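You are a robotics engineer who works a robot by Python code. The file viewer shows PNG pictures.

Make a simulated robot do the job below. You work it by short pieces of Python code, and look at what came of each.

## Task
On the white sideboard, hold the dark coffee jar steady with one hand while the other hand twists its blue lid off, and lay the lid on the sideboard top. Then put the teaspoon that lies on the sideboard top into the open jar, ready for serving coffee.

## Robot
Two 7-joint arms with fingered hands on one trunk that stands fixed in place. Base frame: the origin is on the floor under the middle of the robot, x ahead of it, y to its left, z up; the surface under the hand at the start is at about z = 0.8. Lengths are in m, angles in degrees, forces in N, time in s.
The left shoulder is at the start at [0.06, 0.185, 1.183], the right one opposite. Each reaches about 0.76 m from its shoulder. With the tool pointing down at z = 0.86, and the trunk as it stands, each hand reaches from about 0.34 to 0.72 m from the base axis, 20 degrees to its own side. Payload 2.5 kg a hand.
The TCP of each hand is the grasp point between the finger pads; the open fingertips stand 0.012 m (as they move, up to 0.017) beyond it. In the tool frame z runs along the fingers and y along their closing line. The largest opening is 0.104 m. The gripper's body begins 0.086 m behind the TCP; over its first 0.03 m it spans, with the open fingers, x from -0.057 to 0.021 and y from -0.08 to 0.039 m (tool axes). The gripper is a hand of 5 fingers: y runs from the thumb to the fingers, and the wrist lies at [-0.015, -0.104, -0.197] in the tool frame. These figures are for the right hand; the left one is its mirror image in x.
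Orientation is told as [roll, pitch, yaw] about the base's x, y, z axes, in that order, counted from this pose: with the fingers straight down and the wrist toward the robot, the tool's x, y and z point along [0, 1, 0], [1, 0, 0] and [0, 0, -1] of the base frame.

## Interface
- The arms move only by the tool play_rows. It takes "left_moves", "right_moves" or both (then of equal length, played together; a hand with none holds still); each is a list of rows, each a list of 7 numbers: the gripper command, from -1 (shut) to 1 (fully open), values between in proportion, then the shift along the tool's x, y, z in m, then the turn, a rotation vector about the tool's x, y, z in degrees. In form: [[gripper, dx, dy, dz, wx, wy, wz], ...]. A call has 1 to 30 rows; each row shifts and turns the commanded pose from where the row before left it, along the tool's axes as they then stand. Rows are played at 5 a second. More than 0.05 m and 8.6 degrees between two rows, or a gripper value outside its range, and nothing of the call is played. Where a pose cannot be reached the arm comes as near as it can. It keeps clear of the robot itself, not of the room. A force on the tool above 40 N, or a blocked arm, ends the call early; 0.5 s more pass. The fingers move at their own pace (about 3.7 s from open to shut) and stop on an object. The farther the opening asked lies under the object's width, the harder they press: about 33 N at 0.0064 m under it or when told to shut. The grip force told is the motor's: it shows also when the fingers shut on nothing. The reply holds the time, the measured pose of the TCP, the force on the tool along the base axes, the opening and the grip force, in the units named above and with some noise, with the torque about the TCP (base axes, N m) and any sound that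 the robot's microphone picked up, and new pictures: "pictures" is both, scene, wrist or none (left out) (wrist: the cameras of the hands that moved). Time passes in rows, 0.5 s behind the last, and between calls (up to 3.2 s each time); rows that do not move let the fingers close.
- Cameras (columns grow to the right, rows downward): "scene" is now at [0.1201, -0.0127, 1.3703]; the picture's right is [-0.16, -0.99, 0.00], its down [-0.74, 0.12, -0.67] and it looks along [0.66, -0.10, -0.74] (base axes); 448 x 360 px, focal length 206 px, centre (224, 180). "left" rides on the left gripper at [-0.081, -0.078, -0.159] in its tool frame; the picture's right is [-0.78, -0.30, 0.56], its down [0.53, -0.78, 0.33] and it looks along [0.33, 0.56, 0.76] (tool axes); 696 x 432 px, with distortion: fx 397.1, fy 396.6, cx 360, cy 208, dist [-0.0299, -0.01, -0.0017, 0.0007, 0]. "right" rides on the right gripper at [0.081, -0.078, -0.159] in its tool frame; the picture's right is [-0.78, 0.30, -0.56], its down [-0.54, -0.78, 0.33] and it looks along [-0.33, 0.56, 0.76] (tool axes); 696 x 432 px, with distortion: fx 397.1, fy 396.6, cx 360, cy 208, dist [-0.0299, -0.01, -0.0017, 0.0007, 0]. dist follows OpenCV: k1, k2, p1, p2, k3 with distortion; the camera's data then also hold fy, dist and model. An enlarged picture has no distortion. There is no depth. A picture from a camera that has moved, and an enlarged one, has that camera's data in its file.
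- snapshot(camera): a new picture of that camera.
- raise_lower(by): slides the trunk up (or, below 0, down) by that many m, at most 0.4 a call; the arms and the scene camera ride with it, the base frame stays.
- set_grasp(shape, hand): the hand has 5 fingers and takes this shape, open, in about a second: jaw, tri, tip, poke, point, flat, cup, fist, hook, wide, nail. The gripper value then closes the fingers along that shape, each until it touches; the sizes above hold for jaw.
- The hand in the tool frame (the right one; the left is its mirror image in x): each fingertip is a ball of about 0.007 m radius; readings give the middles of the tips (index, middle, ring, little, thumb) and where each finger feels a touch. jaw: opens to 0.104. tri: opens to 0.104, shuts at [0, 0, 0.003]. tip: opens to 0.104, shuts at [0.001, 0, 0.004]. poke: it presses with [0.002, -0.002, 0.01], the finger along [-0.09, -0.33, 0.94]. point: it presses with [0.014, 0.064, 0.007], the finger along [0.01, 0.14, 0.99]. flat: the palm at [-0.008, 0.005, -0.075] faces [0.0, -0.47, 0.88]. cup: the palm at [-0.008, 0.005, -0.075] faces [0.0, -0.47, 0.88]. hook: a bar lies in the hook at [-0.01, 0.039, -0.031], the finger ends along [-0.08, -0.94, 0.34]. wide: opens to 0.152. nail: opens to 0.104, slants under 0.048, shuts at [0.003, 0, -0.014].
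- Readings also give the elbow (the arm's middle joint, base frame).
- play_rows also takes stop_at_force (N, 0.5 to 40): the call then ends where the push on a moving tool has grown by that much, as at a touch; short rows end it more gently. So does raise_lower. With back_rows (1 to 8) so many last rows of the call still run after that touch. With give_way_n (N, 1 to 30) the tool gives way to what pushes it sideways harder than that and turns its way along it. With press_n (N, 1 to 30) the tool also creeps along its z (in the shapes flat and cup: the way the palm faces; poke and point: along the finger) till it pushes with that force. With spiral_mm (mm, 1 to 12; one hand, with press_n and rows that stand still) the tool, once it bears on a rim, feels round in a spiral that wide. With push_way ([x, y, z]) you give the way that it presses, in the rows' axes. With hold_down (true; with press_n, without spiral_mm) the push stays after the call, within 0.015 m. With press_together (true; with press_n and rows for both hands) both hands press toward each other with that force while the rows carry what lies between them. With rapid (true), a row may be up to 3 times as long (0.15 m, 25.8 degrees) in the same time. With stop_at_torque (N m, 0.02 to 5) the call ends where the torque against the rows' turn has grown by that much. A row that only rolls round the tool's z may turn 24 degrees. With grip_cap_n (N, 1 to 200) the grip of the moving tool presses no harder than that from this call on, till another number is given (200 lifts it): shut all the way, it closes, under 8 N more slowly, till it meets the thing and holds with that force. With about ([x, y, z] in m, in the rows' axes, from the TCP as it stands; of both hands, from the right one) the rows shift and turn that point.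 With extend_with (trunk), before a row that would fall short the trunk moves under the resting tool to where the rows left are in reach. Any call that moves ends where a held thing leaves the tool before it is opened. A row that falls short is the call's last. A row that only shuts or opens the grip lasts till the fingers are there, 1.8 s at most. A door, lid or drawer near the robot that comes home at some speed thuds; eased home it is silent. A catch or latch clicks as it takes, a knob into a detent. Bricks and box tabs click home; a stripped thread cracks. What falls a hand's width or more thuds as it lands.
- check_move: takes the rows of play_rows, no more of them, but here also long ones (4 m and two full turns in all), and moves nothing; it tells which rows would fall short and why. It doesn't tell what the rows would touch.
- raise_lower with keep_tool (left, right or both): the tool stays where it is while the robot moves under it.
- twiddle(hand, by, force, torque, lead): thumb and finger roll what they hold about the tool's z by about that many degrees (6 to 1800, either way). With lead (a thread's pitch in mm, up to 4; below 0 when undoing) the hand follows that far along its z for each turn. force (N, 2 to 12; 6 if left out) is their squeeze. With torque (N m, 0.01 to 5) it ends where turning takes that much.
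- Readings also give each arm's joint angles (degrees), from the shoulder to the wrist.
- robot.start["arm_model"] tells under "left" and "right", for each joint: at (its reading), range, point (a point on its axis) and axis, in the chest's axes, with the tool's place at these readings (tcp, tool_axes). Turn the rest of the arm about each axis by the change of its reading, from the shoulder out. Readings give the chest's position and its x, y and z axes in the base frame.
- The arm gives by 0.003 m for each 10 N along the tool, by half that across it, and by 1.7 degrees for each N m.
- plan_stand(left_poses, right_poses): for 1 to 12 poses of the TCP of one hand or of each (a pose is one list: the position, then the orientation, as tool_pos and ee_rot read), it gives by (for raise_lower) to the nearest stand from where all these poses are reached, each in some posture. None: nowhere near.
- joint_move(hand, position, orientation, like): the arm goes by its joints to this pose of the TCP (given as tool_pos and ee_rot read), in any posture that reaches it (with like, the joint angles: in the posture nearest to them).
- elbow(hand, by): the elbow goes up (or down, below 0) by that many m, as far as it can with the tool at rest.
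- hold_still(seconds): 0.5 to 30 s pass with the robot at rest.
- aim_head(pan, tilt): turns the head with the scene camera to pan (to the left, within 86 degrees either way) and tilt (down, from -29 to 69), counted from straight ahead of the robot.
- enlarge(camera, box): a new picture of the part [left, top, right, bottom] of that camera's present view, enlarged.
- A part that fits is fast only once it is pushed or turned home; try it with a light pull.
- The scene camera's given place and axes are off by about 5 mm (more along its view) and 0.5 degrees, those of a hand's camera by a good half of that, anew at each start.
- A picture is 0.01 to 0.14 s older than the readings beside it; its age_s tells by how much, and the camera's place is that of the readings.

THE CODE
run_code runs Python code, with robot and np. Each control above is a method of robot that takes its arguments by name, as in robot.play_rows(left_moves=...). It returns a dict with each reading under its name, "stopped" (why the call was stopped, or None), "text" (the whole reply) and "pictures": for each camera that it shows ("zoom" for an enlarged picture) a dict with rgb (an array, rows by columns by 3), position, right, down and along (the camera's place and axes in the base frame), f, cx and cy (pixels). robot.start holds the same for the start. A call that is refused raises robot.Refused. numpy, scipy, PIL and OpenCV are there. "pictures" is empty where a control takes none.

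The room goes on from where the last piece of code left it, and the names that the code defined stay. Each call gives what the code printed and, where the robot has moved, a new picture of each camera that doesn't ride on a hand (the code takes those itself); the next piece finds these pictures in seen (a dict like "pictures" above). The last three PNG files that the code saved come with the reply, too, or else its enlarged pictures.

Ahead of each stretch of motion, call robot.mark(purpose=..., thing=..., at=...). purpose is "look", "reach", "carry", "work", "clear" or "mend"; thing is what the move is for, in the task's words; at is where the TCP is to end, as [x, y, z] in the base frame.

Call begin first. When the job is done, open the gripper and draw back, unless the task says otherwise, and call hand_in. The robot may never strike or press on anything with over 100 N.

Request:
begin()

```text
The code runs in /workdir/runs/start0.
time_s: 0.0
left_tool_pos: [0.5193, 0.1131, 1.2426]
left_ee_rot: [0.0, -0.1, -0.1]
left_force: [-0.1, 0.4, 0.2]
left_wrist_torque: [-0.02, 0.01, -0.01]
left_grip_width: 0.1036
left_finger_force: 0.1
left_shape: jaw
left_fingertips: [[-0.0063, 0.0575, 0.003], [0.0107, 0.0585, 0.0045], [0.0278, 0.0596, -0.0004], [0.0427, 0.0562, -0.0187], [0.0002, -0.0591, 0.0022]]
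left_joint angles: [104.1, 23.5, -52.7, 76.5, 61.5, -109.8, 40.9]
left_elbow: [0.3039, 0.2804, 1.2563]
right_tool_pos: [0.381, -0.2791, 1.195]
right_ee_rot: [0.0, 0.0, 0.1]
right_force: [-0.8, -0.2, 0.4]
right_wrist_torque: [-0.03, 0.0, 0.0]
right_grip_width: 0.1034
right_finger_force: 0.0
right_shape: jaw
right_fingertips: [[0.0057, 0.0582, 0.0034], [-0.0111, 0.0591, 0.0039], [-0.0283, 0.0596, 0.0002], [-0.0433, 0.0565, -0.0189], [0.0007, -0.0584, 0.0014]]
right_joint angles: [84.4, 65.1, -29.7, 114.4, -97.6, 115.0, -141.4]
right_elbow: [0.1837, -0.4249, 1.1877]
trunk travel left (down, up): [-0.578, 0.362]
chest position: [-0.0004, -0.0002, 1.1833]
chest axes: [[1.0, 0.0, 0.0], [0.0, 1.0, 0.0], [0.0, 0.0, 1.0]]
head pan, tilt: [-9.0, 48.1]
at 0 s; pictures: scene
```

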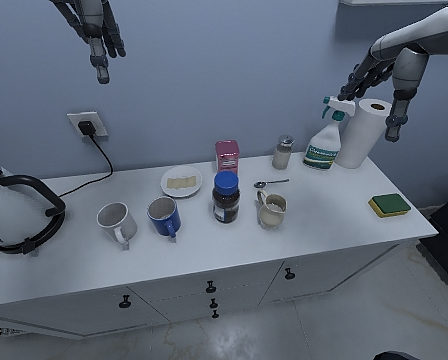

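```python
import json
from PIL import Image
print({k:v for k,v in robot.start.items() if k not in('pictures','text')})
P=robot.start['pictures']['scene']
print({k:v for k,v in P.items() if k!='rgb'})
z=robot.enlarge(camera='scene',box=[170,125,320,245])
print({k:v for k,v in z['pictures']['zoom'].items() if k!='rgb'}, z['pictures']['zoom']['rgb'].shape)
Z1=z['pictures']['zoom']
Image.fromarray(Z1['rgb']).save('z1.png')
L=robot.snapshot(camera='left')['pictures']['left'];R=robot.snapshot(camera='right')['pictures']['right']
Image.fromarray(L['rgb']).save('l.png');Image.fromarray(R['rgb']).save('r.png')
print({k:v for k,v in L.items() if k!='rgb'})
print({k:v for k,v in R.items() if k!='rgb'})
```

```text
{'stopped': None, 'time_s': 0.0, 'left_tool_pos': [0.5193, 0.1131, 1.2426], 'left_ee_rot': [0.0, -0.1, -0.1], 'left_force': [-0.1, 0.4, 0.2], 'left_wrist_torque': [-0.02, 0.01, -0.01], 'left_grip_width': 0.1036, 'left_finger_force': 0.1, 'left_shape': 'jaw', 'left_fingertips': [[-0.0063, 0.0575, 0.003], [0.0107, 0.0585, 0.0045], [0.0278, 0.0596, -0.0004], [0.0427, 0.0562, -0.0187], [0.0002, -0.0591, 0.0022]], 'left_joint angles': [104.1, 23.5, -52.7, 76.5, 61.5, -109.8, 40.9], 'left_elbow': [0.3039, 0.2804, 1.2563], 'right_tool_pos': [0.381, -0.2791, 1.195], 'right_ee_rot': [0.0, 0.0, 0.1], 'right_force': [-0.8, -0.2, 0.4], 'right_wrist_torque': [-0.03, 0.0, 0.0], 'right_grip_width': 0.1034, 'right_finger_force': 0.0, 'right_shape': 'jaw', 'right_fingertips': [[0.0057, 0.0582, 0.0034], [-0.0111, 0.0591, 0.0039], [-0.0283, 0.0596, 0.0002], [-0.0433, 0.0565, -0.0189], [0.0007, -0.0584, 0.0014]], 'right_joint angles': [84.4, 65.1, -29.7, 114.4, -97.6, 115.0, -141.4], 'right_elbow': [0.1837, -0.4249, 1.1877], 'trunk travel left (down, up)': [-0.578, 0.362], 'chest position':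 [-0.0004, -0.0002, 1.1833], 'chest axes': [[1.0, 0.0, 0.0], [0.0, 1.0, 0.0], [0.0, 0.0, 1.0]], 'head pan, tilt': [-9.0, 48.1], 'arm_model': {'left': {'at': [104.09, 23.47, -52.74, 76.46, 61.51, -109.79, 40.94], 'range': [[-66.0, 170.0], [-23.0, 147.0], [-147.0, 147.0], [2.0, 144.0], [-164.0, 164.0], [-115.0, 115.0], [-172.0, 172.0]], 'point': [[0.06, 0.1262, 0.0], [0.06, 0.185, 0.0], [0.1321, 0.2173, 0.0181], [0.3034, 0.2779, 0.0736], [0.3502, 0.2378, 0.1329], [0.4146, 0.1288, 0.2563], [0.4477, 0.1288, 0.2124]], 'axis': [[0.0, -1.0, 0.0], [-0.2434, 0.0, 0.9699], [-0.8897, -0.3983, -0.2233], [0.4276, -0.5553, -0.7133], [-0.364, 0.6165, -0.6981], [-0.5233, -0.7554, -0.3943], [-0.6017, 0.0, 0.7987]], 'slides': [False, False, False, False, False, False, False], 'tcp': [0.519, 0.1138, 0.0591], 'tool_axes': [[-0.0001, 1.0, 0.0], [1.0, 0.0001, -0.0002], [-0.0002, 0.0, -1.0]]}, 'right': {'at': [84.4, 65.09, -29.67, 114.44, -97.65, 115.05, -141.44], 'range': [[-66.0, 170.0], [-23.0, 147.0], [-147.0, 147.0], [2.0, 144.0], [-164.0, 164.0], [-115.0, 115.0], [-172.0, 172.0]], 'point': [[0.06, -0.1262, 0.0], [0.06, -0.185, 0.0], [0.094, -0.2585, -0.0033], [0.1838, -0.4257, 0.0053], [0.2217, -0.3935, 0.075], [0.2766, -0.2936, 0.2101], [0.3097, -0.2936, 0.1662]], 'axis': [[0.0, -1.0, 0.0], [-0.0976, 0.0, -0.9952], [0.4192, -0.9069, -0.0411], [-0.736, -0.366, 0.5696], [0.3105, 0.565, 0.7644], [-0.4983, 0.7816, -0.3753], [0.6019, 0.0003, -0.7986]], 'slides': [False, False, False, False, False, False, False], 'tcp': [0.381, -0.2785, 0.0129], 'tool_axes': [[-0.0006, 1.0, -0.0001], [1.0, 0.0006, 0.0001], [0.0001, -0.0001, -1.0]]}}}
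{'position': array([ 0.1201, -0.0127,  1.3703]), 'right': array([-0.1567, -0.9876,  0.    ]), 'down': array([-0.7351,  0.1167, -0.6679]), 'along': array([ 0.6596, -0.1047, -0.7443]), 'f': 205.6, 'cx': 224.0, 'cy': 180.0, 'age_s': 0.014}
{'position': array([ 0.1201, -0.0127,  1.3703]), 'right': array([-0.1567, -0.9876,  0.    ]), 'down': array([-0.7351,  0.1167, -0.6679]), 'along': array([ 0.6596, -0.1047, -0.7443]), 'f': 614.2, 'cx': 161.3, 'cy': 165.1, 'age_s': 0.014} (360, 448, 3)
{'position': array([0.4407, 0.0333, 1.4027]), 'right': array([-0.2962, -0.7765, -0.5562]), 'down': array([-0.7768,  0.5346, -0.3326]), 'along': array([ 0.5556,  0.3335, -0.7615]), 'f': 397.1, 'cx': 360.0, 'cy': 208.0, 'fy': 396.6, 'dist': array([-0.0299, -0.01  , -0.0017,  0.0007,  0.    ]), 'model': 'radial', 'age_s': 0.033}
{'position': array([ 0.3034, -0.1974,  1.3551]), 'right': array([ 0.2963, -0.775 ,  0.5582]), 'down': array([-0.7763, -0.5358, -0.3319]), 'along': array([ 0.5564, -0.3351, -0.7603]), 'f': 397.1, 'cx': 360.0, 'cy': 208.0, 'fy': 396.6, 'dist': array([-0.0299, -0.01  , -0.0017,  0.0007,  0.    ]), 'model': 'radial', 'age_s': 0.018}
at 0 s; pictures: z1.png, l.png, r.png
```

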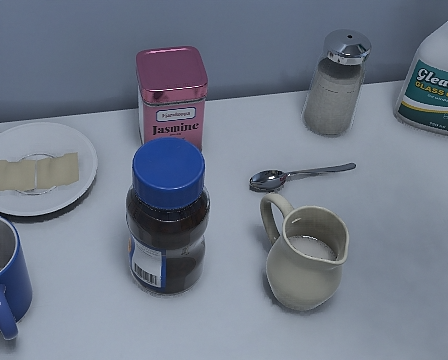

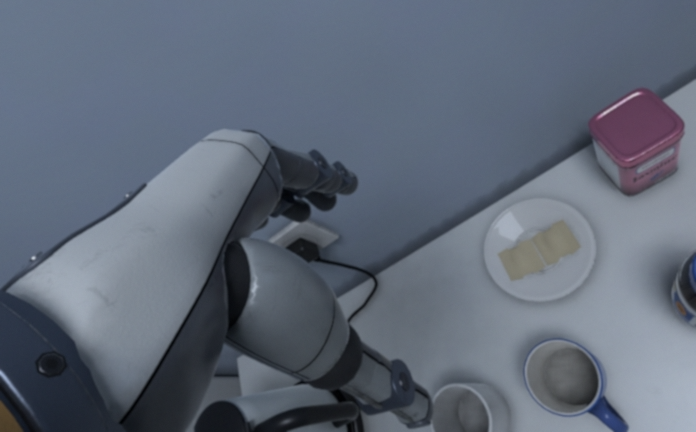

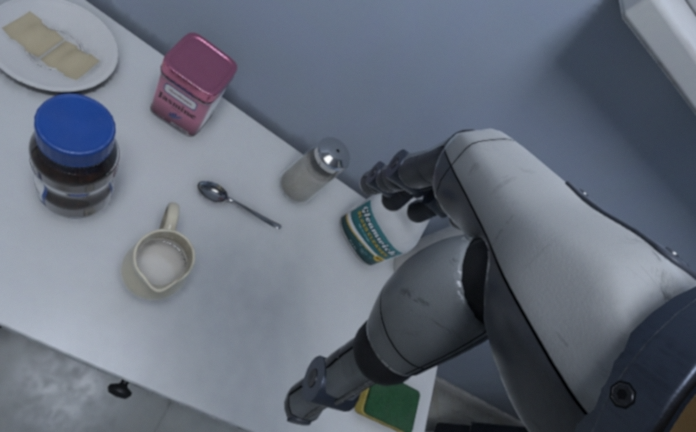

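```python
def zoom(cam,box,name=None,scale=1):
    z=robot.enlarge(camera=cam,box=box)['pictures']['zoom']
    if name:
        im=Image.fromarray(z['rgb'])
        if scale!=1: im=im.resize((im.width*scale,im.height*scale),Image.LANCZOS)
        im.save(name)
    return z
Zs=zoom('scene',[188,165,263,225],'zs.png',2)
Zr=zoom('right',[0,85,225,225],'zr.png')
Zr2=zoom('right',[175,160,304,240],'zr2.png')
for z in (Zs,Zr,Zr2): print({k:v for k,v in z.items() if k!='rgb'},z['rgb'].shape)
```

```text
{'position': array([ 0.1201, -0.0127,  1.3703]), 'right': array([-0.1567, -0.9876,  0.    ]), 'down': array([-0.7351,  0.1167, -0.6679]), 'along': array([ 0.6596, -0.1047, -0.7443]), 'f': 1228.3, 'cx': 215.0, 'cy': 90.4, 'age_s': 0.014} (360, 448, 3)
{'position': array([ 0.3034, -0.1974,  1.3551]), 'right': array([ 0.2963, -0.775 ,  0.5582]), 'down': array([-0.7763, -0.5358, -0.3319]), 'along': array([ 0.5564, -0.3351, -0.7603]), 'f': 1153.2, 'cx': 1089.8, 'cy': 375.8, 'age_s': 0.018} (434, 696, 3)
{'position': array([ 0.3034, -0.1974,  1.3551]), 'right': array([ 0.2963, -0.775 ,  0.5582]), 'down': array([-0.7763, -0.5358, -0.3319]), 'along': array([ 0.5564, -0.3351, -0.7603]), 'f': 2117.5, 'cx': 994.9, 'cy': 259.1, 'age_s': 0.018} (434, 696, 3)
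at 0 s; pictures: zs.png, zr.png, zr2.png
```

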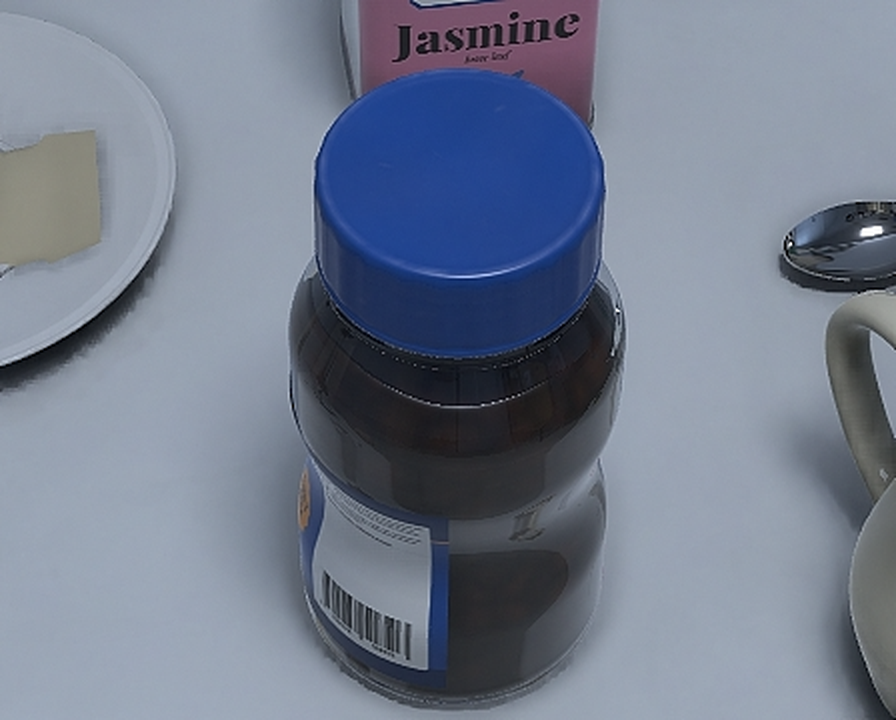

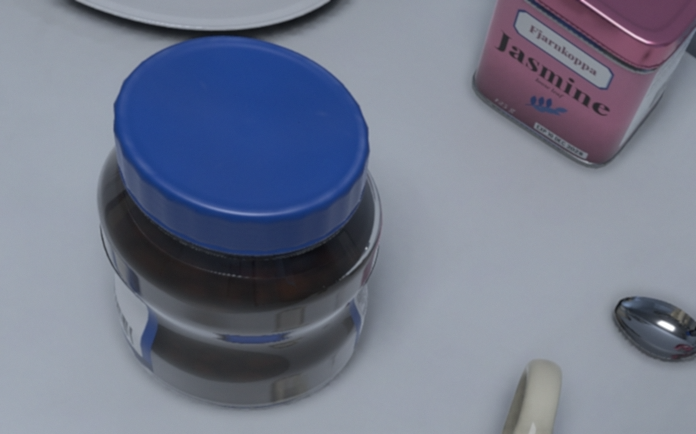

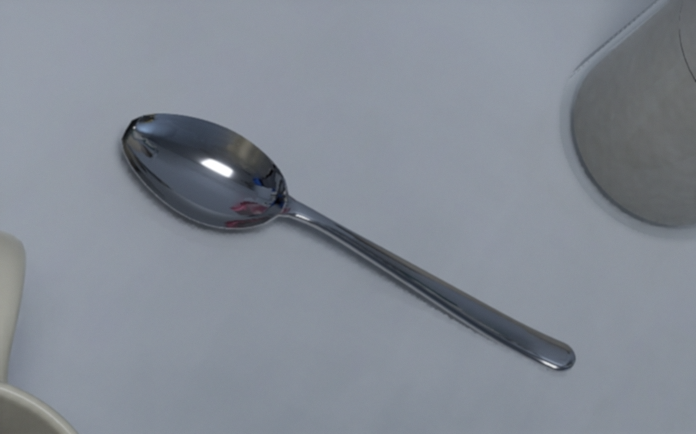

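```python
import cv2
from scipy.spatial.transform import Rotation as Rot
def ray(C,u,v):
    if 'dist' in C:
        K=np.array([[C['f'],0,C['cx']],[0,C.get('fy',C['f']),C['cy']],[0,0,1.]])
        x,y=cv2.undistortPoints(np.array([[[u,v]]],float),K,np.array(C['dist'],float))[0,0]
    else:
        x,y=(u-C['cx'])/C['f'],(v-C['cy'])/C['f']
    d=np.array(C['along'])+x*np.array(C['right'])+y*np.array(C['down'])
    return np.array(C['position']),d/np.linalg.norm(d)
def onz(C,u,v,z):
    o,d=ray(C,u,v); return o+d*(z-o[2])/d[2]
def tri(*obs):
    A=np.zeros((3,3));b=np.zeros(3);rs=[]
    for C,u,v in obs:
        o,d=ray(C,u,v);M=np.eye(3)-np.outer(d,d);A+=M;b+=M@o;rs.append((o,M))
    p=np.linalg.solve(A,b)
    return p.round(4),[round(np.linalg.norm(M@(p-o)),4) for o,M in rs]
def proj(C,p):
    q=np.atleast_2d(p)-np.array(C['position'])
    z=q@np.array(C['along']);x=q@np.array(C['right'])/z;y=q@np.array(C['down'])/z
    if 'dist' in C:
        k1,k2,p1,p2,k3=C['dist'];r=x*x+y*y;s=1+k1*r+k2*r*r
        x,y=x*s+2*p1*x*y+p2*(r+2*x*x),y*s+p1*(r+2*y*y)+2*p2*x*y
    return np.c_[C['cx']+C['f']*x,C['cy']+C.get('fy',C['f'])*y]
Zs2=zoom('scene',[245,160,301,205],'zs2.png',2)
print('lid top',tri((Zs,460/2,173/2),(Zr,242,127)))
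Zl=zoom('left',[480,70,696,330],'zl.png')
Zs3=zoom('scene',[150,130,250,210],'zs3.png',2)
```

```text
lid top (array([ 0.4802, -0.0753,  0.9677]), [np.float64(0.0019), np.float64(0.0019)])
at 0 s; pictures: zs2.png, zl.png, zs3.png
```

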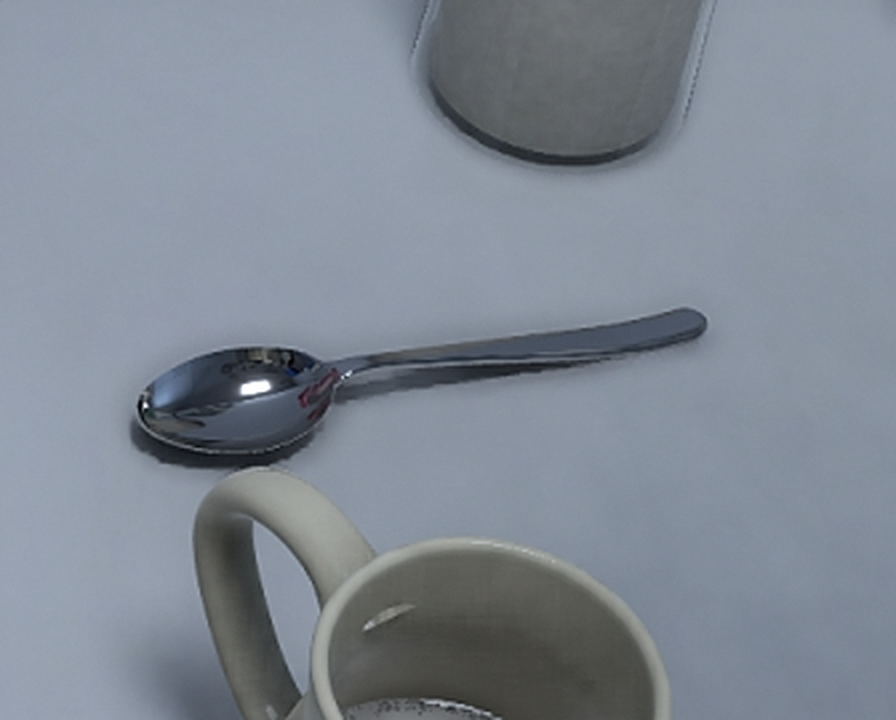

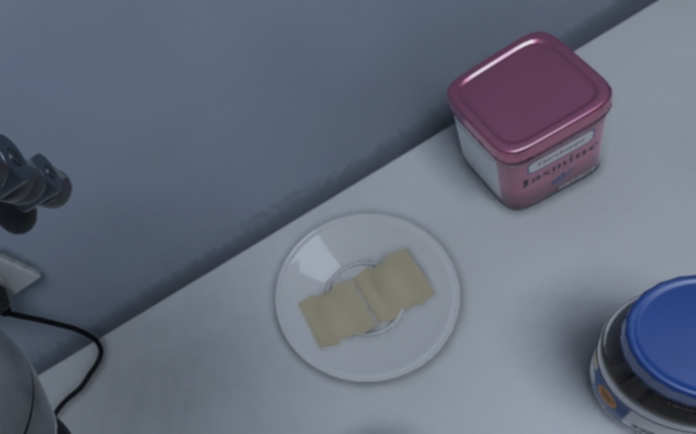

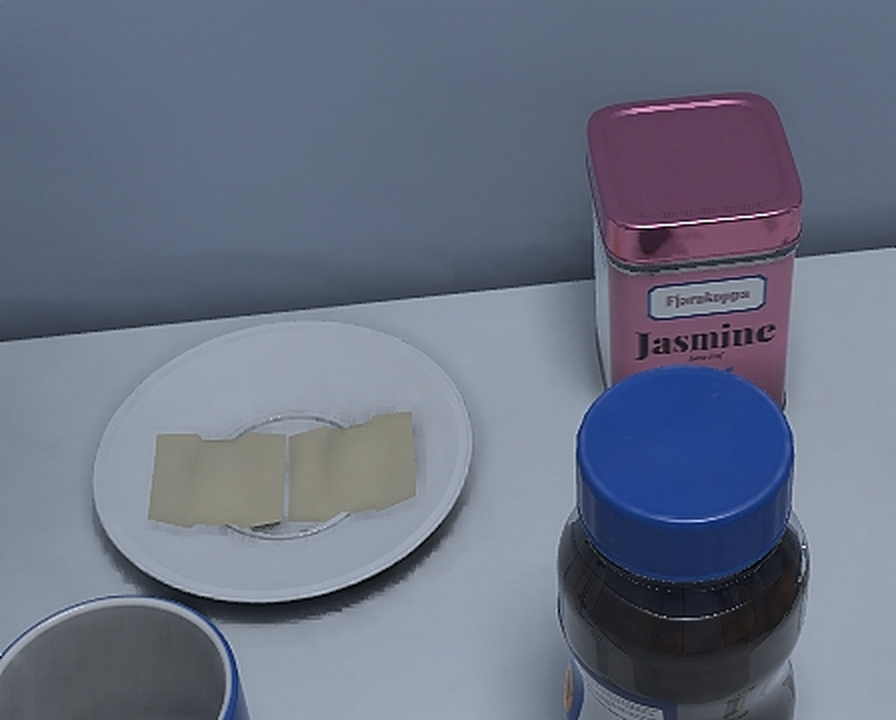

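```python
print('spoon end',tri((Zs2,707/2,321/2),(Zr2,575,362)))
print('spoon tip',tri((Zs2,136/2,412/2),(Zr2,127,128)))
print('spoon neck',tri((Zs2,345/2,368/2),(Zr2,292,206)))
print('tea corner 1 s/l',tri((Zs3,412/2,412/2),(Zl,406,247)))
print('tea corner 2 s/l',tri((Zs3,416/2,495/2),(Zl,436,292)))
print('tea corner 3 s/l',tri((Zs3,149/2,518/2),(Zl,321,348)))
print('tea corner 4 s/l',tri((Zs3,157/2,434/2),(Zl,298,302)))
print('tea 1 all',tri((Zs3,412/2,412/2),(Zl,406,247),(R,101,62)), tri((Zl,406,247),(R,101,62)))
print('tin top',tri((Zs3,695/2,158/2),(Zl,530,90),(R,200,63)))
print('jug rim',tri((Z1,314,235),(R,164,258)))
print('shaker top',tri((Z1,348,40),(R,334,153)))
print('blue mug',tri((P,162.5,208),(L,563,376)))
print('white mug',tri((P,112.5,214),(L,463,414)))
for n,uv in dict(fl=(0,303),fm=(224,266),fr=(438,233),br=(368,157),bm=(200,163),bl=(60,177),sponge=(389,205),spray=(320,163),towel=(350,160),kettle=(20,235)).items(): print(n,onz(P,*uv,0.8).round(3))
```

```text
spoon end (array([ 0.5857, -0.328 ,  0.8053]), [np.float64(0.0033), np.float64(0.0033)])
spoon tip (array([ 0.5727, -0.1897,  0.8122]), [np.float64(0.0017), np.float64(0.0017)])
spoon neck (array([ 0.5742, -0.2362,  0.8184]), [np.float64(0.003), np.float64(0.003)])
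tea corner 1 s/l (array([0.6531, 0.006 , 0.8113]), [np.float64(0.0024), np.float64(0.0024)])
tea corner 2 s/l (array([0.607 , 0.0077, 0.8117]), [np.float64(0.0021), np.float64(0.0021)])
tea corner 3 s/l (array([0.6094, 0.1118, 0.8138]), [np.float64(0.0023), np.float64(0.0023)])
tea corner 4 s/l (array([0.6573, 0.1098, 0.8108]), [np.float64(0.0028), np.float64(0.0028)])
tea 1 all (array([0.6515, 0.0065, 0.8145]), [np.float64(0.0022), np.float64(0.0028), np.float64(0.0011)]) (array([0.6491, 0.0047, 0.8208]), [np.float64(0.0011), np.float64(0.0011)])
tin top (array([ 0.6647, -0.1113,  0.9234]), [np.float64(0.0022), np.float64(0.004), np.float64(0.0028)])
jug rim (array([ 0.4331, -0.2063,  0.8954]), [np.float64(0.0025), np.float64(0.0025)])
shaker top (array([ 0.6556, -0.313 ,  0.9437]), [np.float64(0.001), np.float64(0.001)])
blue mug (array([0.469 , 0.1042, 0.8899]), [np.float64(0.0019), np.float64(0.0019)])
white mug (array([0.4723, 0.2355, 0.8867]), [np.float64(0.0059), np.float64(0.0059)])
fl [0.315 0.506 0.8  ]
fm [ 0.316 -0.044  0.8  ]
fr [ 0.311 -0.699  0.8  ]
br [ 0.658 -0.702  0.8  ]
bm [ 0.731 -0.012  0.8  ]
bl [0.738 0.516 0.8  ]
sponge [ 0.427 -0.623  0.8  ]
spray [ 0.656 -0.489  0.8  ]
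towel [ 0.653 -0.618  0.8  ]
kettle [0.502 0.547 0.8  ]
at 0 s; pictures: none, as the robot has not moved
```

```python
from PIL import ImageDraw
from scipy.optimize import least_squares
def circ(c,r,n=90):
    t=np.linspace(0,2*np.pi,n);return np.c_[c[0]+r*np.cos(t),c[1]+r*np.sin(t),np.full(n,c[2])]
def overlay(C,curves,name,s=1,pts=()):
    im=Image.fromarray(C['rgb']);im=im.resize((im.width*s,im.height*s),Image.LANCZOS);d=ImageDraw.Draw(im)
    cols=['red','yellow','lime','cyan','magenta','orange','white']
    for i,c in enumerate(curves): d.line([tuple(p) for p in proj(C,c)*s],fill=cols[i%7])
    for p in pts:
        u,v=proj(C,p)[0]*s; d.ellipse([u-3,v-3,u+3,v+3],outline='red')
    im.save(name)
prof=[(0.967,0.032),(0.941,0.0325),(0.91,0.041),(0.875,0.036),(0.83,0.041),(0.803,0.037)]
for C,uv,n,s in((Zs,(230,86.5),'o1.png',2),(Zr,(242,127),'o2.png',1)):
    c=onz(C,*uv,0.967);print(c)
    overlay(C,[circ([c[0],c[1],z],r) for z,r in prof],n,s)
AM=robot.start['arm_model']
R0=np.array([[0,1,0],[1,0,0],[0,0,-1.]]).T
def rpy2R(r): return Rot.from_euler('xyz',r,degrees=True).as_matrix()@R0
def R2rpy(Rm): return Rot.from_matrix(Rm@R0.T).as_euler('xyz',degrees=True)
def fk(h,q,cz=1.1833,allp=False):
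    m=AM[h];Rm=np.eye(3);t=np.zeros(3);pts=[]
    for i in range(7):
        a=np.array(m['axis'][i]);a=a/np.linalg.norm(a);p=np.array(m['point'][i])
        pts.append(Rm@p+t+[0,0,cz])
        Ri=Rot.from_rotvec(a*np.radians(q[i]-m['at'][i])).as_matrix()
        t=t+Rm@(p-Ri@p);Rm=Rm@Ri
    p=Rm@np.array(m['tcp'])+t+[0,0,cz];Rt=Rm@np.array(m['tool_axes']).T
    return (p,Rt,np.array(pts)) if allp else (p,Rt)
def ik(h,p,Rt,q0,cz=1.1833,w=1e-4):
    rg=np.array(AM[h]['range']);q0=np.clip(q0,rg[:,0]+.5,rg[:,1]-.5)
    def f(q):
        pp,RR=fk(h,q,cz);return np.r_[(pp-p)*10,Rot.from_matrix(RR@Rt.T).as_rotvec()*2,w*(q-q0)]
    s=least_squares(f,q0,bounds=(rg[:,0],rg[:,1]),max_nfev=60)
    return s.x,np.linalg.norm(s.fun[:3])/10,np.degrees(np.linalg.norm(s.fun[3:6])/2)
np.set_printoptions(suppress=True,precision=4,linewidth=160)
for name,qs in (('flip',[84.4,65.1,-29.7,114.4,-97.6,115,-141.4]),('nat',[84.4,65.1,-29.7,114.4,82.4,-115,38.6])):
  for cz in (1.1833,1.33):
    print(name,cz)
    for sgn in(1,-1):
        q=np.array(qs)
        for yaw in range(0,sgn*211,sgn*30):
            q,e,er=ik('right',[0.48,-0.075,0.955],rpy2R([0,0,yaw]),q,cz)
            print(yaw,q.round(0),round(e,4),round(er,1),fk('right',q,cz,True)[2][3].round(2))
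            if er>4:break
```

```text
[ 0.47875487 -0.076349    0.967     ]
[ 0.48209653 -0.07371848  0.967     ]
flip 1.1833
0 [  74.   37.  -78.  112. -136.   85. -108.] 0.0 0.0 [ 0.28 -0.33  1.12]
30 [  73.   44.  -75.  109. -121.   65. -144.] 0.0 0.0 [ 0.26 -0.36  1.13]
60 [ 109.   41. -123.  105.  -90.   31. -172.] 0.0102 6.6 [ 0.27 -0.35  1.24]
0 [  74.   37.  -78.  112. -136.   85. -108.] 0.0 0.0 [ 0.28 -0.33  1.12]
-30 [  74.   25.  -77.  104. -140.  107.  -82.] 0.0 0.0 [ 0.3  -0.28  1.12]
-60 [  83.   15.  -88.   89. -125.  115.  -53.] 0.0 0.0 [ 0.32 -0.24  1.15]
-90 [  91.    6.  -99.   69. -103.  115.  -30.] 0.0 0.0 [ 0.33 -0.19  1.19]
-120 [  94.   -4. -110.   45.  -82.  115.  -15.] 0.0 0.0 [ 0.33 -0.15  1.2 ]
-150 [  95.  -14. -147.   18.  -36.  115.   -6.] 0.0017 0.6 [ 0.32 -0.11  1.19]
-180 [  93.  -10. -147.   14.  -22.  115.   19.] 0.0042 1.4 [ 0.32 -0.13  1.18]
-210 [  98.    0. -144.   28.  -11.  101.   46.] 0.0 0.0 [ 0.33 -0.17  1.2 ]
flip 1.33
0 [  45.   31.  -70.   99. -161.   73. -114.] 0.0 0.0 [ 0.24 -0.31  1.17]
30 [  50.   39.  -74.   96. -140.   51. -148.] 0.0 0.0 [ 0.23 -0.34  1.19]
60 [  98.   25. -145.   90.  -90.    1. -172.] 0.0055 3.8 [ 0.31 -0.29  1.35]
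90 [  92.   21. -147.   68. -164.  -36. -120.] 0.0069 8.0 [ 0.32 -0.27  1.32]
0 [  45.   31.  -70.   99. -161.   73. -114.] 0.0 0.0 [ 0.24 -0.31  1.17]
-30 [  50.   21.  -75.   92. -164.   93.  -85.] 0.0 0.0 [ 0.26 -0.27  1.17]
-60 [  50.    9.  -70.   76. -164.  108.  -66.] 0.0 0.0 [ 0.27 -0.21  1.16]
-90 [  53.   -3.  -62.   53. -163.  115.  -48.] 0.0 0.0 [ 0.28 -0.15  1.18]
-120 [  66.  -19.  -58.    9. -152.  105.  -32.] 0.0013 0.4 [ 0.29 -0.08  1.24]
-150 [  68.  -15.  -51.    9. -142.  107.   -8.] 0.0134 4.3 [ 0.3  -0.1   1.25]
nat 1.1833
0 [ 60.  33. -61. 112.  36. -93.  63.] 0.0 0.0 [ 0.27 -0.32  1.07]
30 [ 59.  40. -58. 109.  53. -75.  29.] 0.0 0.0 [ 0.25 -0.35  1.08]
60 [ 59.  39. -53.  97.  76. -72. -14.] 0.0 0.0 [ 0.26 -0.34  1.08]
90 [ 63.  31. -50.  78.  90. -85. -52.] 0.0 0.0 [ 0.28 -0.31  1.08]
120 [  70.   19.  -53.   56.   95. -102.  -85.] 0.0 0.0 [ 0.31 -0.26  1.11]
150 [  81.    5.  -64.   28.   95. -115. -121.] 0.0 0.0 [ 0.33 -0.19  1.15]
180 [  93.  -10. -147.   14.  158. -115. -161.] 0.0042 1.3 [ 0.32 -0.13  1.18]
210 [  93.   -3. -111.   35.  113. -115. -172.] 0.0077 2.7 [ 0.33 -0.15  1.19]
0 [ 60.  33. -61. 112.  36. -93.  63.] 0.0 0.0 [ 0.27 -0.32  1.07]
-30 [  61.   21.  -62.  104.   26. -114.   87.] 0.0 0.0 [ 0.29 -0.26  1.07]
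-60 [  83.   15.  -88.   89.   55. -115.  127.] 0.0 0.0 [ 0.32 -0.24  1.15]
-90 [  91.    6.  -99.   69.   77. -115.  150.] 0.0 0.0 [ 0.33 -0.19  1.19]
-120 [  94.   -4. -110.   45.   98. -115.  165.] 0.0 0.0 [ 0.33 -0.15  1.2 ]
-150 [  94.  -14. -147.   18.  143. -115.  172.] 0.0019 1.5 [ 0.32 -0.11  1.19]
-180 [  88.   -8. -147.    5.  153. -115.  172.] 0.0345 20.8 [ 0.32 -0.13  1.16]
nat 1.33
0 [ 43.  31. -67.  99.  18. -73.  64.] 0.0 0.0 [ 0.23 -0.31  1.16]
30 [ 48.  38. -71.  96.  40. -52.  31.] 0.0 0.0 [ 0.23 -0.34  1.19]
60 [ 49.  37. -65.  84.  73. -50. -24.] 0.0 0.0 [ 0.24 -0.33  1.19]
90 [ 53.  27. -61.  64.  91. -68. -69.] 0.0 0.0 [ 0.26 -0.29  1.19]
120 [  62.   12.  -63.   35.   94.  -88. -105.] 0.0 0.0 [ 0.3  -0.23  1.21]
150 [  70.   -3.  -74.    9.   94.  -98. -140.] 0.0092 2.9 [ 0.31 -0.15  1.24]
180 [  71.   -9.  -82.    9.   86. -103. -163.] 0.0162 5.2 [ 0.31 -0.13  1.25]
0 [ 43.  31. -67.  99.  18. -73.  64.] 0.0 0.0 [ 0.23 -0.31  1.16]
-30 [ 42.  19. -64.  92.   8. -95.  87.] 0.0 0.0 [ 0.24 -0.25  1.14]
-60 [  43.    6.  -59.   76.    4. -109.  106.] 0.0 0.0 [ 0.25 -0.2   1.14]
-90 [  43.  -11.  -38.   53.  -14. -115.  118.] 0.0 0.0 [ 0.25 -0.12  1.15]
-120 [  64.  -22.  -12.    9.  -20. -105.  144.] 0.0013 0.4 [ 0.29 -0.08  1.24]
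-150 [  67.  -20.   24.    9.  -39. -107.  166.] 0.0134 4.3 [ 0.3  -0.1   1.25]
at 0 s; pictures: o1.png, o2.png
```

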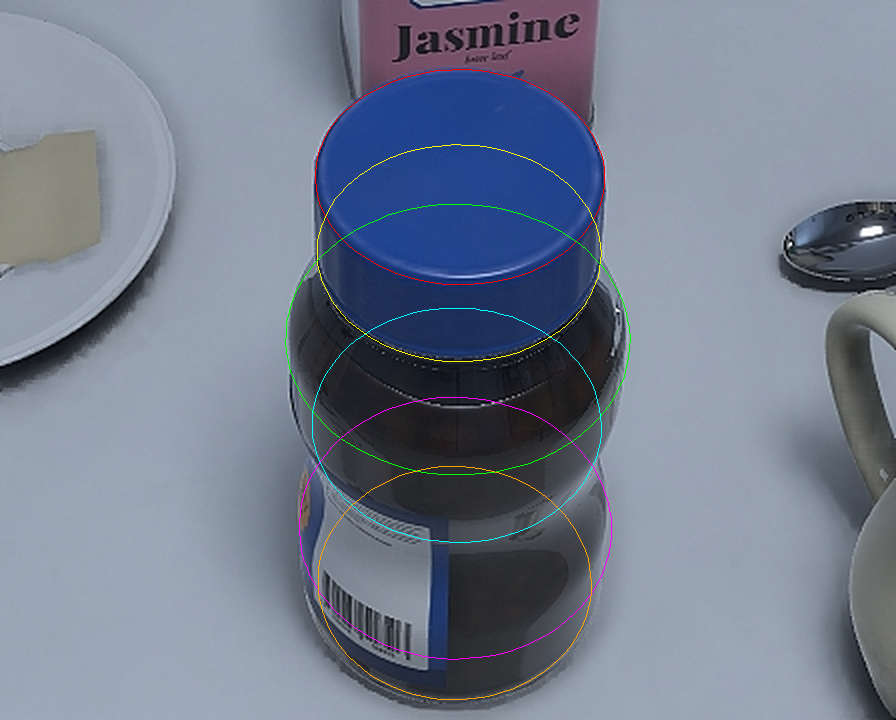

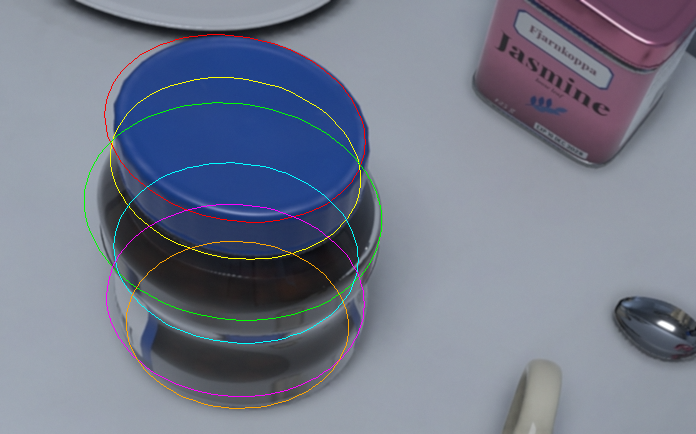

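```python
ST=dict(robot.start)
def pose(h): return np.array(ST[h+'_tool_pos']),rpy2R(ST[h+'_ee_rot'])
def rows_from(p,Rm,wps):
    rows=[]
    for g,pp,RR in wps:
        pp=np.array(pp,float)
        rows.append([float(g),*map(float,Rm.T@(pp-p)),*map(float,np.degrees(Rot.from_matrix(Rm.T@RR).as_rotvec()))]);p,Rm=pp,RR
    return rows
J=np.array([0.480,-0.075])
def W(g,p,r): return (g,np.array(p,float),rpy2R(r))
wps=[W(1,[*J,1.03],[0,0,-90]),W(1,[*J,0.957],[0,0,-90]),W(1,[*J,0.957],[0,0,0]),W(1,[*J,0.957],[0,0,30]),W(1,[*J,0.957],[0,0,45]),W(1,[*J,0.957],[0,0,60])]
c=robot.check_move(right_moves=rows_from(*pose('right'),wps));print(c)
for yaw in (15,30,45,60,90):
    wps=[W(1,[0.58,-0.3,0.95],[0,0,5]),W(1,[0.58,-0.3,0.81],[0,0,5]),W(1,[0.56,-0.28,1.0],[0,0,5]),W(1,[*J,1.11],[-80,0,yaw]),W(1,[*J,0.99],[-80,0,yaw])]
    print(yaw,robot.check_move(right_moves=rows_from(*pose('right'),wps))['text'])
```

```text
{'stopped': None, 'text': 'right hand would fall short: row 6 (row 6: joint 7 at its end (1 is at the shoulder); short by 0.003 m and 9.0 degrees; another posture of the arm reaches the last pose; with extend_with the robot looks for a place from which the rows are in reach)\nright fingertips at the last pose, as now bent (base frame): [[0.504, -0.021, 0.955], [0.519, -0.029, 0.954], [0.534, -0.038, 0.958], [0.546, -0.047, 0.977], [0.451, -0.126, 0.956]]', 'right hand would fall short': 'row 6 (row 6: joint 7 at its end (1 is at the shoulder); short by 0.003 m and 9.0 degrees; another posture of the arm reaches the last pose; with extend_with the robot looks for a place from which the rows are in reach)', 'right fingertips at the last pose, as now bent (base frame)': [[0.504, -0.021, 0.955], [0.519, -0.029, 0.954], [0.534, -0.038, 0.958], [0.546, -0.047, 0.977], [0.451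, -0.126, 0.956]], 'pictures': {}}
15 every row is in reach
right fingertips at the last pose, as now bent (base frame): [[0.537, -0.061, 0.985], [0.539, -0.065, 1.001], [0.539, -0.064, 1.019], [0.533, -0.049, 1.037], [0.424, -0.092, 0.991]]
30 every row is in reach
right fingertips at the last pose, as now bent (base frame): [[0.532, -0.047, 0.985], [0.534, -0.05, 1.001], [0.534, -0.049, 1.019], [0.524, -0.036, 1.037], [0.43, -0.106, 0.991]]
45 every row is in reach
right fingertips at the last pose, as now bent (base frame): [[0.523, -0.035, 0.985], [0.526, -0.037, 1.001], [0.526, -0.036, 1.019], [0.513, -0.026, 1.037], [0.44, -0.118, 0.991]]
60 right hand would fall short: row 5 (row 5: joint 3, 5 at its end (1 is at the shoulder); short by 0.061 m and 1.0 degrees; another posture of the arm reaches the last pose; with extend_with the robot looks for a place from which the rows are in reach)
right fingertips at the last pose, as now bent (base frame): [[0.511, -0.025, 0.985], [0.515, -0.026, 1.001], [0.514, -0.026, 1.019], [0.499, -0.019, 1.037], [0.452, -0.127, 0.991]]
90 right hand would fall short: row 4, 5 (row 4: joint 5, 7 at its end (1 is at the shoulder); short by 0.054 m and 24.0 degrees; another posture of the arm reaches the last pose; with extend_with the robot looks for a place from which the rows are in reach)
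right fingertips at the last pose, as now bent (base frame): [[0.482, -0.016, 0.985], [0.486, -0.015, 1.001], [0.485, -0.015, 1.019], [0.469, -0.017, 1.037], [0.482, -0.133, 0.991]]
at 0 s; pictures: scene
```

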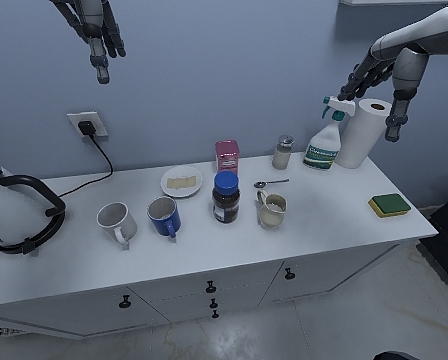

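```python
from scipy.spatial.transform import Slerp
def ease(t): t=np.clip(t,0,1); return t*t*(3-2*t)
def bez(pts,s):
    pts=[np.array(p,float) for p in pts]
    while len(pts)>1: pts=[a*(1-s)+b*s for a,b in zip(pts[:-1],pts[1:])]
    return pts[0]
def path(p0,Ra,ctrl,Rb,n,g0=1,g1=None,tp=(0,1),tr=(0,1),tg=(0,1)):
    sl=Slerp([0,1],Rot.from_matrix([Ra,Rb]));out=[]
    if g1 is None:g1=g0
    for i in range(1,n+1):
        t=i/n
        out.append((g0+(g1-g0)*np.clip((t-tg[0])/(tg[1]-tg[0]),0,1),bez([p0]+list(ctrl),ease((t-tp[0])/(tp[1]-tp[0]))),sl(ease((t-tr[0])/(tr[1]-tr[0]))).as_matrix()))
    return out
def mx(rows):
    r=np.array(rows);return np.linalg.norm(r[:,1:4],axis=1).max().round(4),np.linalg.norm(r[:,4:],axis=1).max().round(2)
def boxpts(a,b,n=6): return np.array(np.meshgrid(*[np.linspace(a[i],b[i],n) for i in range(3)])).reshape(3,-1).T
HR=np.vstack([boxpts([-0.058,0.05,-0.07],[0.024,0.074,0.011]),boxpts([-0.058,-0.08,-0.13],[0.024,0.045,-0.075]),boxpts([-0.012,-0.07,-0.086],[0.015,-0.052,0.011]),boxpts([-0.055,-0.144,-0.237],[0.025,-0.064,-0.157],3),boxpts([0.056,-0.103,-0.184],[0.106,-0.053,-0.134],3)])
HAND={'right':HR,'left':HR*[-1,1,1]}
print('mug handle',tri((P,173,236),(L,624,428)), 'jug handle',tri((Z1,268,197),(R,174,205)))
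OBS=dict(mug=(0.469,0.104,0.044,0.895),mugh=(0.41,0.085,0.018,0.885),jug=(0.433,-0.206,0.045,0.9),jugh=(0.49,-0.19,0.015,0.9),tin=(0.665,-0.111,0.05,0.925),shaker=(0.656,-0.313,0.032,0.947),plate=(0.635,0.06,0.078,0.82),jar=(0.48,-0.075,0.04,0.935),lid=(0.48,-0.075,0.032,0.97))
def clear(h,wps,pts=None):
    res={}
    for k,(x,y,r,zt) in OBS.items():
        m=9
        for g,p,Rm in wps:
            q=(HAND[h] if pts is None else pts)@Rm.T+p
            dr=np.hypot(q[:,0]-x,q[:,1]-y)-r;dz=q[:,2]-zt
            d=np.where((dr>0)&(dz>0),np.hypot(dr,dz),np.maximum(dr,dz));m=min(m,d.min())
        res[k]=round(float(m),3)
    res['table']=round(float(min(((HAND[h] if pts is None else pts)@Rm.T+p)[:,2].min() for g,p,Rm in wps)-0.802),3)
    return res
RL=rpy2R([-75,0,45]);dL=np.array([0.7071,-0.7071,0])
GL=np.array([*J,0.877])+0.005*dL
PL=GL-0.06*dL+[0,0,0.06]
pl,Rl=pose('left');pr,Rr=pose('right')
wl=path(pl,Rl,[PL-0.05*dL+[0,0,0.09],PL],RL,22,tp=(0,0.9),tr=(0,0.75))
RR0=rpy2R([0,0,-90]);OFF=np.array([-0.0055,0,0])
PR=np.array([*J,1.02])-RR0@OFF
wr=path(pr,Rr,[[0.46,-0.13,1.12],PR],RR0,22,tp=(0.1,1),tr=(0.15,1))
rl=rows_from(pl,Rl,wl);rr=rows_from(pr,Rr,wr)
print(mx(rl),mx(rr))
wl2=path(PL,RL,[GL],RL,6);wr2=path(PR,RR0,[PR-[0,0,0.062]],RR0,6)
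print(clear('left',wl),clear('left',wl2),clear('right',wr),sep='\n')
from scipy.spatial.distance import cdist
print([cdist(HAND['left']@a[2].T+a[1],HAND['right']@b[2].T+b[1]).min().round(3) for a,b in zip(wl+wl2,wr+wr2)])
print(robot.check_move(left_moves=rows_from(pl,Rl,wl+wl2),right_moves=rows_from(pr,Rr,wr+wr2))['text'])
```

```text
mug handle (array([0.4013, 0.0812, 0.8482]), [np.float64(0.0031), np.float64(0.0031)]) jug handle (array([ 0.4992, -0.1827,  0.8764]), [np.float64(0.0025), np.float64(0.0025)])
(np.float64(0.0295), np.float64(7.78)) (np.float64(0.0226), np.float64(7.22))
{'mug': 0.002, 'mugh': 0.016, 'jug': 0.079, 'jugh': 0.123, 'tin': 0.15, 'shaker': 0.301, 'plate': 0.093, 'jar': 0.026, 'lid': 0.031, 'table': 0.076}
{'mug': 0.001, 'mugh': 0.001, 'jug': 0.024, 'jugh': 0.054, 'tin': 0.088, 'shaker': 0.241, 'plate': 0.054, 'jar': 0.01, 'lid': 0.018, 'table': 0.016}
{'mug': 0.131, 'mugh': 0.154, 'jug': 0.11, 'jugh': 0.112, 'tin': 0.135, 'shaker': 0.196, 'plate': 0.202, 'jar': 0.075, 'lid': 0.043, 'table': 0.207}
[np.float64(0.2), np.float64(0.196), np.float64(0.189), np.float64(0.176), np.float64(0.157), np.float64(0.136), np.float64(0.114), np.float64(0.091), np.float64(0.082), np.float64(0.085), np.float64(0.1), np.float64(0.097), np.float64(0.092), np.float64(0.088), np.float64(0.087), np.float64(0.083), np.float64(0.073), np.float64(0.066), np.float64(0.059), np.float64(0.052), np.float64(0.048), np.float64(0.046), np.float64(0.045), np.float64(0.042), np.float64(0.038), np.float64(0.034), np.float64(0.03), np.float64(0.028)]
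every row is in reach
left fingertips at the last pose, as now bent (base frame): [[0.527, -0.04, 0.882], [0.525, -0.037, 0.865], [0.52, -0.03, 0.85], [0.502, -0.016, 0.84], [0.442, -0.121, 0.876]]
right fingertips at the last pose, as now bent (base frame): [[0.492, -0.133, 0.956], [0.475, -0.134, 0.955], [0.458, -0.134, 0.959], [0.443, -0.131, 0.978], [0.486, -0.016, 0.957]]
at 0 s; pictures: scene
```

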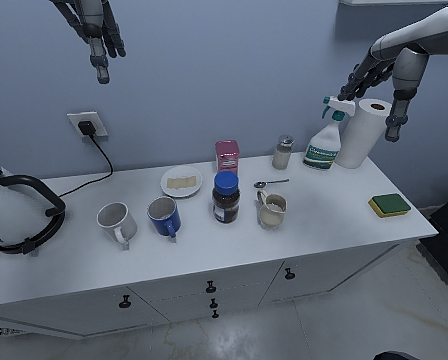

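```python
yawL=54
RL=rpy2R([-75,0,yawL]);dL=np.array([np.sin(np.radians(yawL)),-np.cos(np.radians(yawL)),0])
GL=np.array([*J,0.877])+0.005*dL
PL=GL-0.055*dL+[0,0,0.07]
wl=path(pl,Rl,[PL-0.04*dL+[0,0,0.11],PL],RL,24,tp=(0,0.9),tr=(0,0.75))
wr=path(pr,Rr,[[0.46,-0.13,1.12],PR],RR0,24,tp=(0.1,1),tr=(0.15,1))
rl=rows_from(pl,Rl,wl);rr=rows_from(pr,Rr,wr)
print(mx(rl),mx(rr))
wl2=path(PL,RL,[GL-0.015*dL+[0,0,0.035],GL],RL,6);wr2=path(PR,RR0,[PR-[0,0,0.062]],RR0,6)
print(clear('left',wl),clear('left',wl2),clear('right',wr),sep='\n')
print([float(cdist(HAND['left']@a[2].T+a[1],HAND['right']@b[2].T+b[1]).min().round(3)) for a,b in zip(wl+wl2,wr+wr2)])
print(robot.check_move(left_moves=rows_from(pl,Rl,wl+wl2),right_moves=rows_from(pr,Rr,wr+wr2))['text'])
q=np.array(ST['left_joint angles'])
for g,p,Rm in (wl+wl2)[1::2]:
    q,e,er=ik('left',p,Rm,q);pp=fk('left',q,allp=True)[2];print(q.round(0),pp[3].round(2),pp[5].round(2))
```

```text
(np.float64(0.0261), np.float64(7.47)) (np.float64(0.0207), np.float64(6.61))
{'mug': 0.022, 'mugh': 0.025, 'jug': 0.067, 'jugh': 0.109, 'tin': 0.16, 'shaker': 0.287, 'plate': 0.108, 'jar': 0.025, 'lid': 0.028, 'table': 0.086}
{'mug': 0.02, 'mugh': 0.021, 'jug': 0.022, 'jugh': 0.044, 'tin': 0.099, 'shaker': 0.231, 'plate': 0.056, 'jar': 0.01, 'lid': 0.018, 'table': 0.016}
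{'mug': 0.131, 'mugh': 0.154, 'jug': 0.11, 'jugh': 0.112, 'tin': 0.135, 'shaker': 0.196, 'plate': 0.202, 'jar': 0.075, 'lid': 0.043, 'table': 0.207}
[0.199, 0.195, 0.188, 0.176, 0.158, 0.135, 0.111, 0.087, 0.061, 0.056, 0.06, 0.08, 0.073, 0.069, 0.068, 0.071, 0.071, 0.063, 0.058, 0.053, 0.047, 0.042, 0.039, 0.038, 0.036, 0.034, 0.033, 0.031, 0.031, 0.03]
every row is in reach
left fingertips at the last pose, as now bent (base frame): [[0.521, -0.033, 0.882], [0.519, -0.03, 0.865], [0.513, -0.025, 0.85], [0.493, -0.014, 0.84], [0.45, -0.126, 0.876]]
right fingertips at the last pose, as now bent (base frame): [[0.492, -0.133, 0.956], [0.475, -0.134, 0.955], [0.458, -0.134, 0.959], [0.443, -0.132, 0.978], [0.486, -0.016, 0.957]]
[ 102.   25.  -52.   82.   61. -109.   46.] [0.3  0.28 1.25] [0.4  0.13 1.43]
[  95.   28.  -49.   95.   60. -108.   60.] [0.3  0.3  1.22] [0.38 0.12 1.39]
[  85.   31.  -48.  112.   54. -106.   78.] [0.3  0.31 1.18] [0.34 0.11 1.34]
[  74.   31.  -49.  127.   41. -105.   98.] [0.29 0.31 1.13] [0.3  0.1  1.28]
[  63.   30.  -58.  137.   20. -105.  116.] [0.28 0.3  1.08] [0.26 0.08 1.21]
[  52.   26.  -70.  138.   -6. -103.  131.] [0.26 0.29 1.03] [0.24 0.05 1.14]
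[  44.   23.  -80.  131.  -25. -101.  145.] [0.24 0.27 1.  ] [0.22 0.02 1.07]
[ 39.  19. -85. 123. -37. -99. 156.] [0.23 0.26 0.98] [ 0.22 -0.    1.03]
[ 37.  18. -86. 117. -41. -97. 163.] [0.22 0.25 0.97] [ 0.22 -0.01  1.  ]
[ 36.  17. -87. 114. -41. -95. 165.] [0.22 0.25 0.97] [ 0.22 -0.02  0.99]
[ 36.  17. -87. 113. -41. -95. 165.] [0.22 0.24 0.97] [ 0.22 -0.02  0.98]
[ 36.  17. -87. 113. -41. -95. 165.] [0.22 0.24 0.97] [ 0.22 -0.02  0.98]
[ 36.  14. -87. 106. -41. -91. 168.] [0.22 0.23 0.97] [ 0.24 -0.03  0.97]
[ 33.  10. -85.  93. -44. -83. 172.] [0.21 0.21 0.96] [ 0.26 -0.04  0.93]
[ 29.   7. -79.  87. -49. -77. 172.] [0.19 0.2  0.95] [ 0.27 -0.05  0.91]
at 0 s; pictures: scene
```

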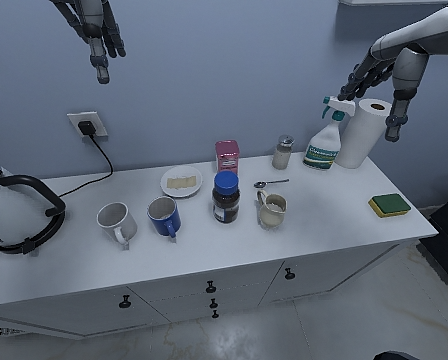

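```python
def upd(r):
    ST.update({k:v for k,v in r.items() if k not in('pictures',)});return r
def save(C,name,s=1):
    im=Image.fromarray(C['rgb'])
    if s!=1: im=im.resize((im.width*s,im.height*s),Image.LANCZOS)
    im.save(name)
robot.mark(purpose='reach',thing='dark coffee jar and its blue lid',at=[float(v) for v in GL])
r=upd(robot.play_rows(left_moves=rl,right_moves=rr,pictures='wrist'))
print(r['text'])
L1=r['pictures']['left'];R1=r['pictures']['right']
prof=[(0.968,0.031),(0.942,0.0315),(0.91,0.039),(0.875,0.035),(0.83,0.039),(0.803,0.037)]
overlay(L1,[circ([*J,z],rad) for z,rad in prof],'l.png');overlay(R1,[circ([*J,z],rad) for z,rad in prof],'r.png')
```

```text
time_s: 5.2
left_tool_pos: [0.4403, -0.045, 0.947]
left_ee_rot: [-75.0, 0.2, 54.0]
left_force: [1.0, 0.7, 0.8]
left_wrist_torque: [-0.01, 0.0, 0.0]
left_grip_width: 0.1038
left_finger_force: 0.0
left_shape: jaw
left_fingertips: [[-0.0063, 0.0575, 0.003], [0.0107, 0.0585, 0.0045], [0.0278, 0.0596, -0.0004], [0.0427, 0.0562, -0.0187], [0.0002, -0.0591, 0.0022]]
left_joint angles: [27.0, 16.0, -78.7, 113.3, -47.2, -88.6, 159.0]
left_elbow: [0.1835, 0.2372, 0.9487]
right_tool_pos: [0.4858, -0.0751, 1.0212]
right_ee_rot: [0.1, -0.1, -90.0]
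right_force: [0.5, 0.5, 0.0]
right_wrist_torque: [0.0, -0.02, -0.01]
right_grip_width: 0.1034
right_finger_force: 0.0
right_shape: jaw
right_fingertips: [[0.0057, 0.0582, 0.0034], [-0.0111, 0.0591, 0.0039], [-0.0283, 0.0596, 0.0002], [-0.0433, 0.0565, -0.0189], [0.0007, -0.0584, 0.0014]]
right_joint angles: [110.2, 1.8, -115.7, 66.9, -81.0, 108.0, -33.8]
right_elbow: [0.3168, -0.174, 1.2691]
left joints allow a turn about the tool's z of: [360.0, -70.0]
right joints allow a turn about the tool's z of: [40.0, -130.0]
trunk travel left (down, up): [-0.578, 0.362]
chest position: [-0.0004, -0.0002, 1.1834]
chest axes: [[1.0, 0.0, 0.0], [0.0, 1.0, 0.0], [0.0, 0.0, 1.0]]
head pan, tilt: [-9.0, 48.1]
at 5 s; pictures: scene, l.png, r.png
```

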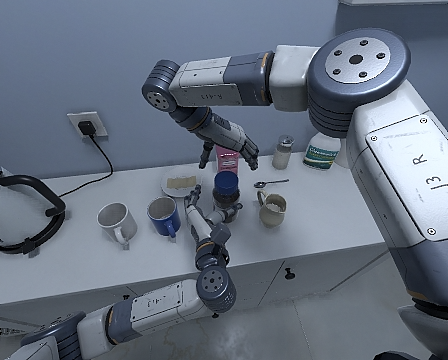

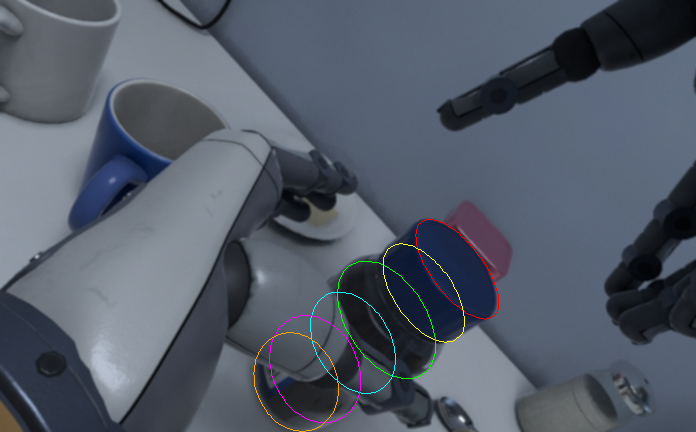

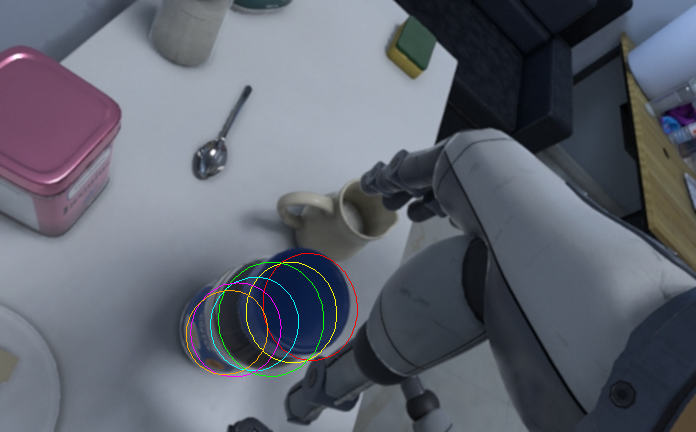

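```python
ZL1=zoom('left',[330,200,570,350],'a.png');ZR1=zoom('right',[190,235,410,372],'b.png');ZR1s=zoom('right',[70,0,380,192],'c.png',2)
```

```text
at 5 s; pictures: a.png, b.png, c.png
```

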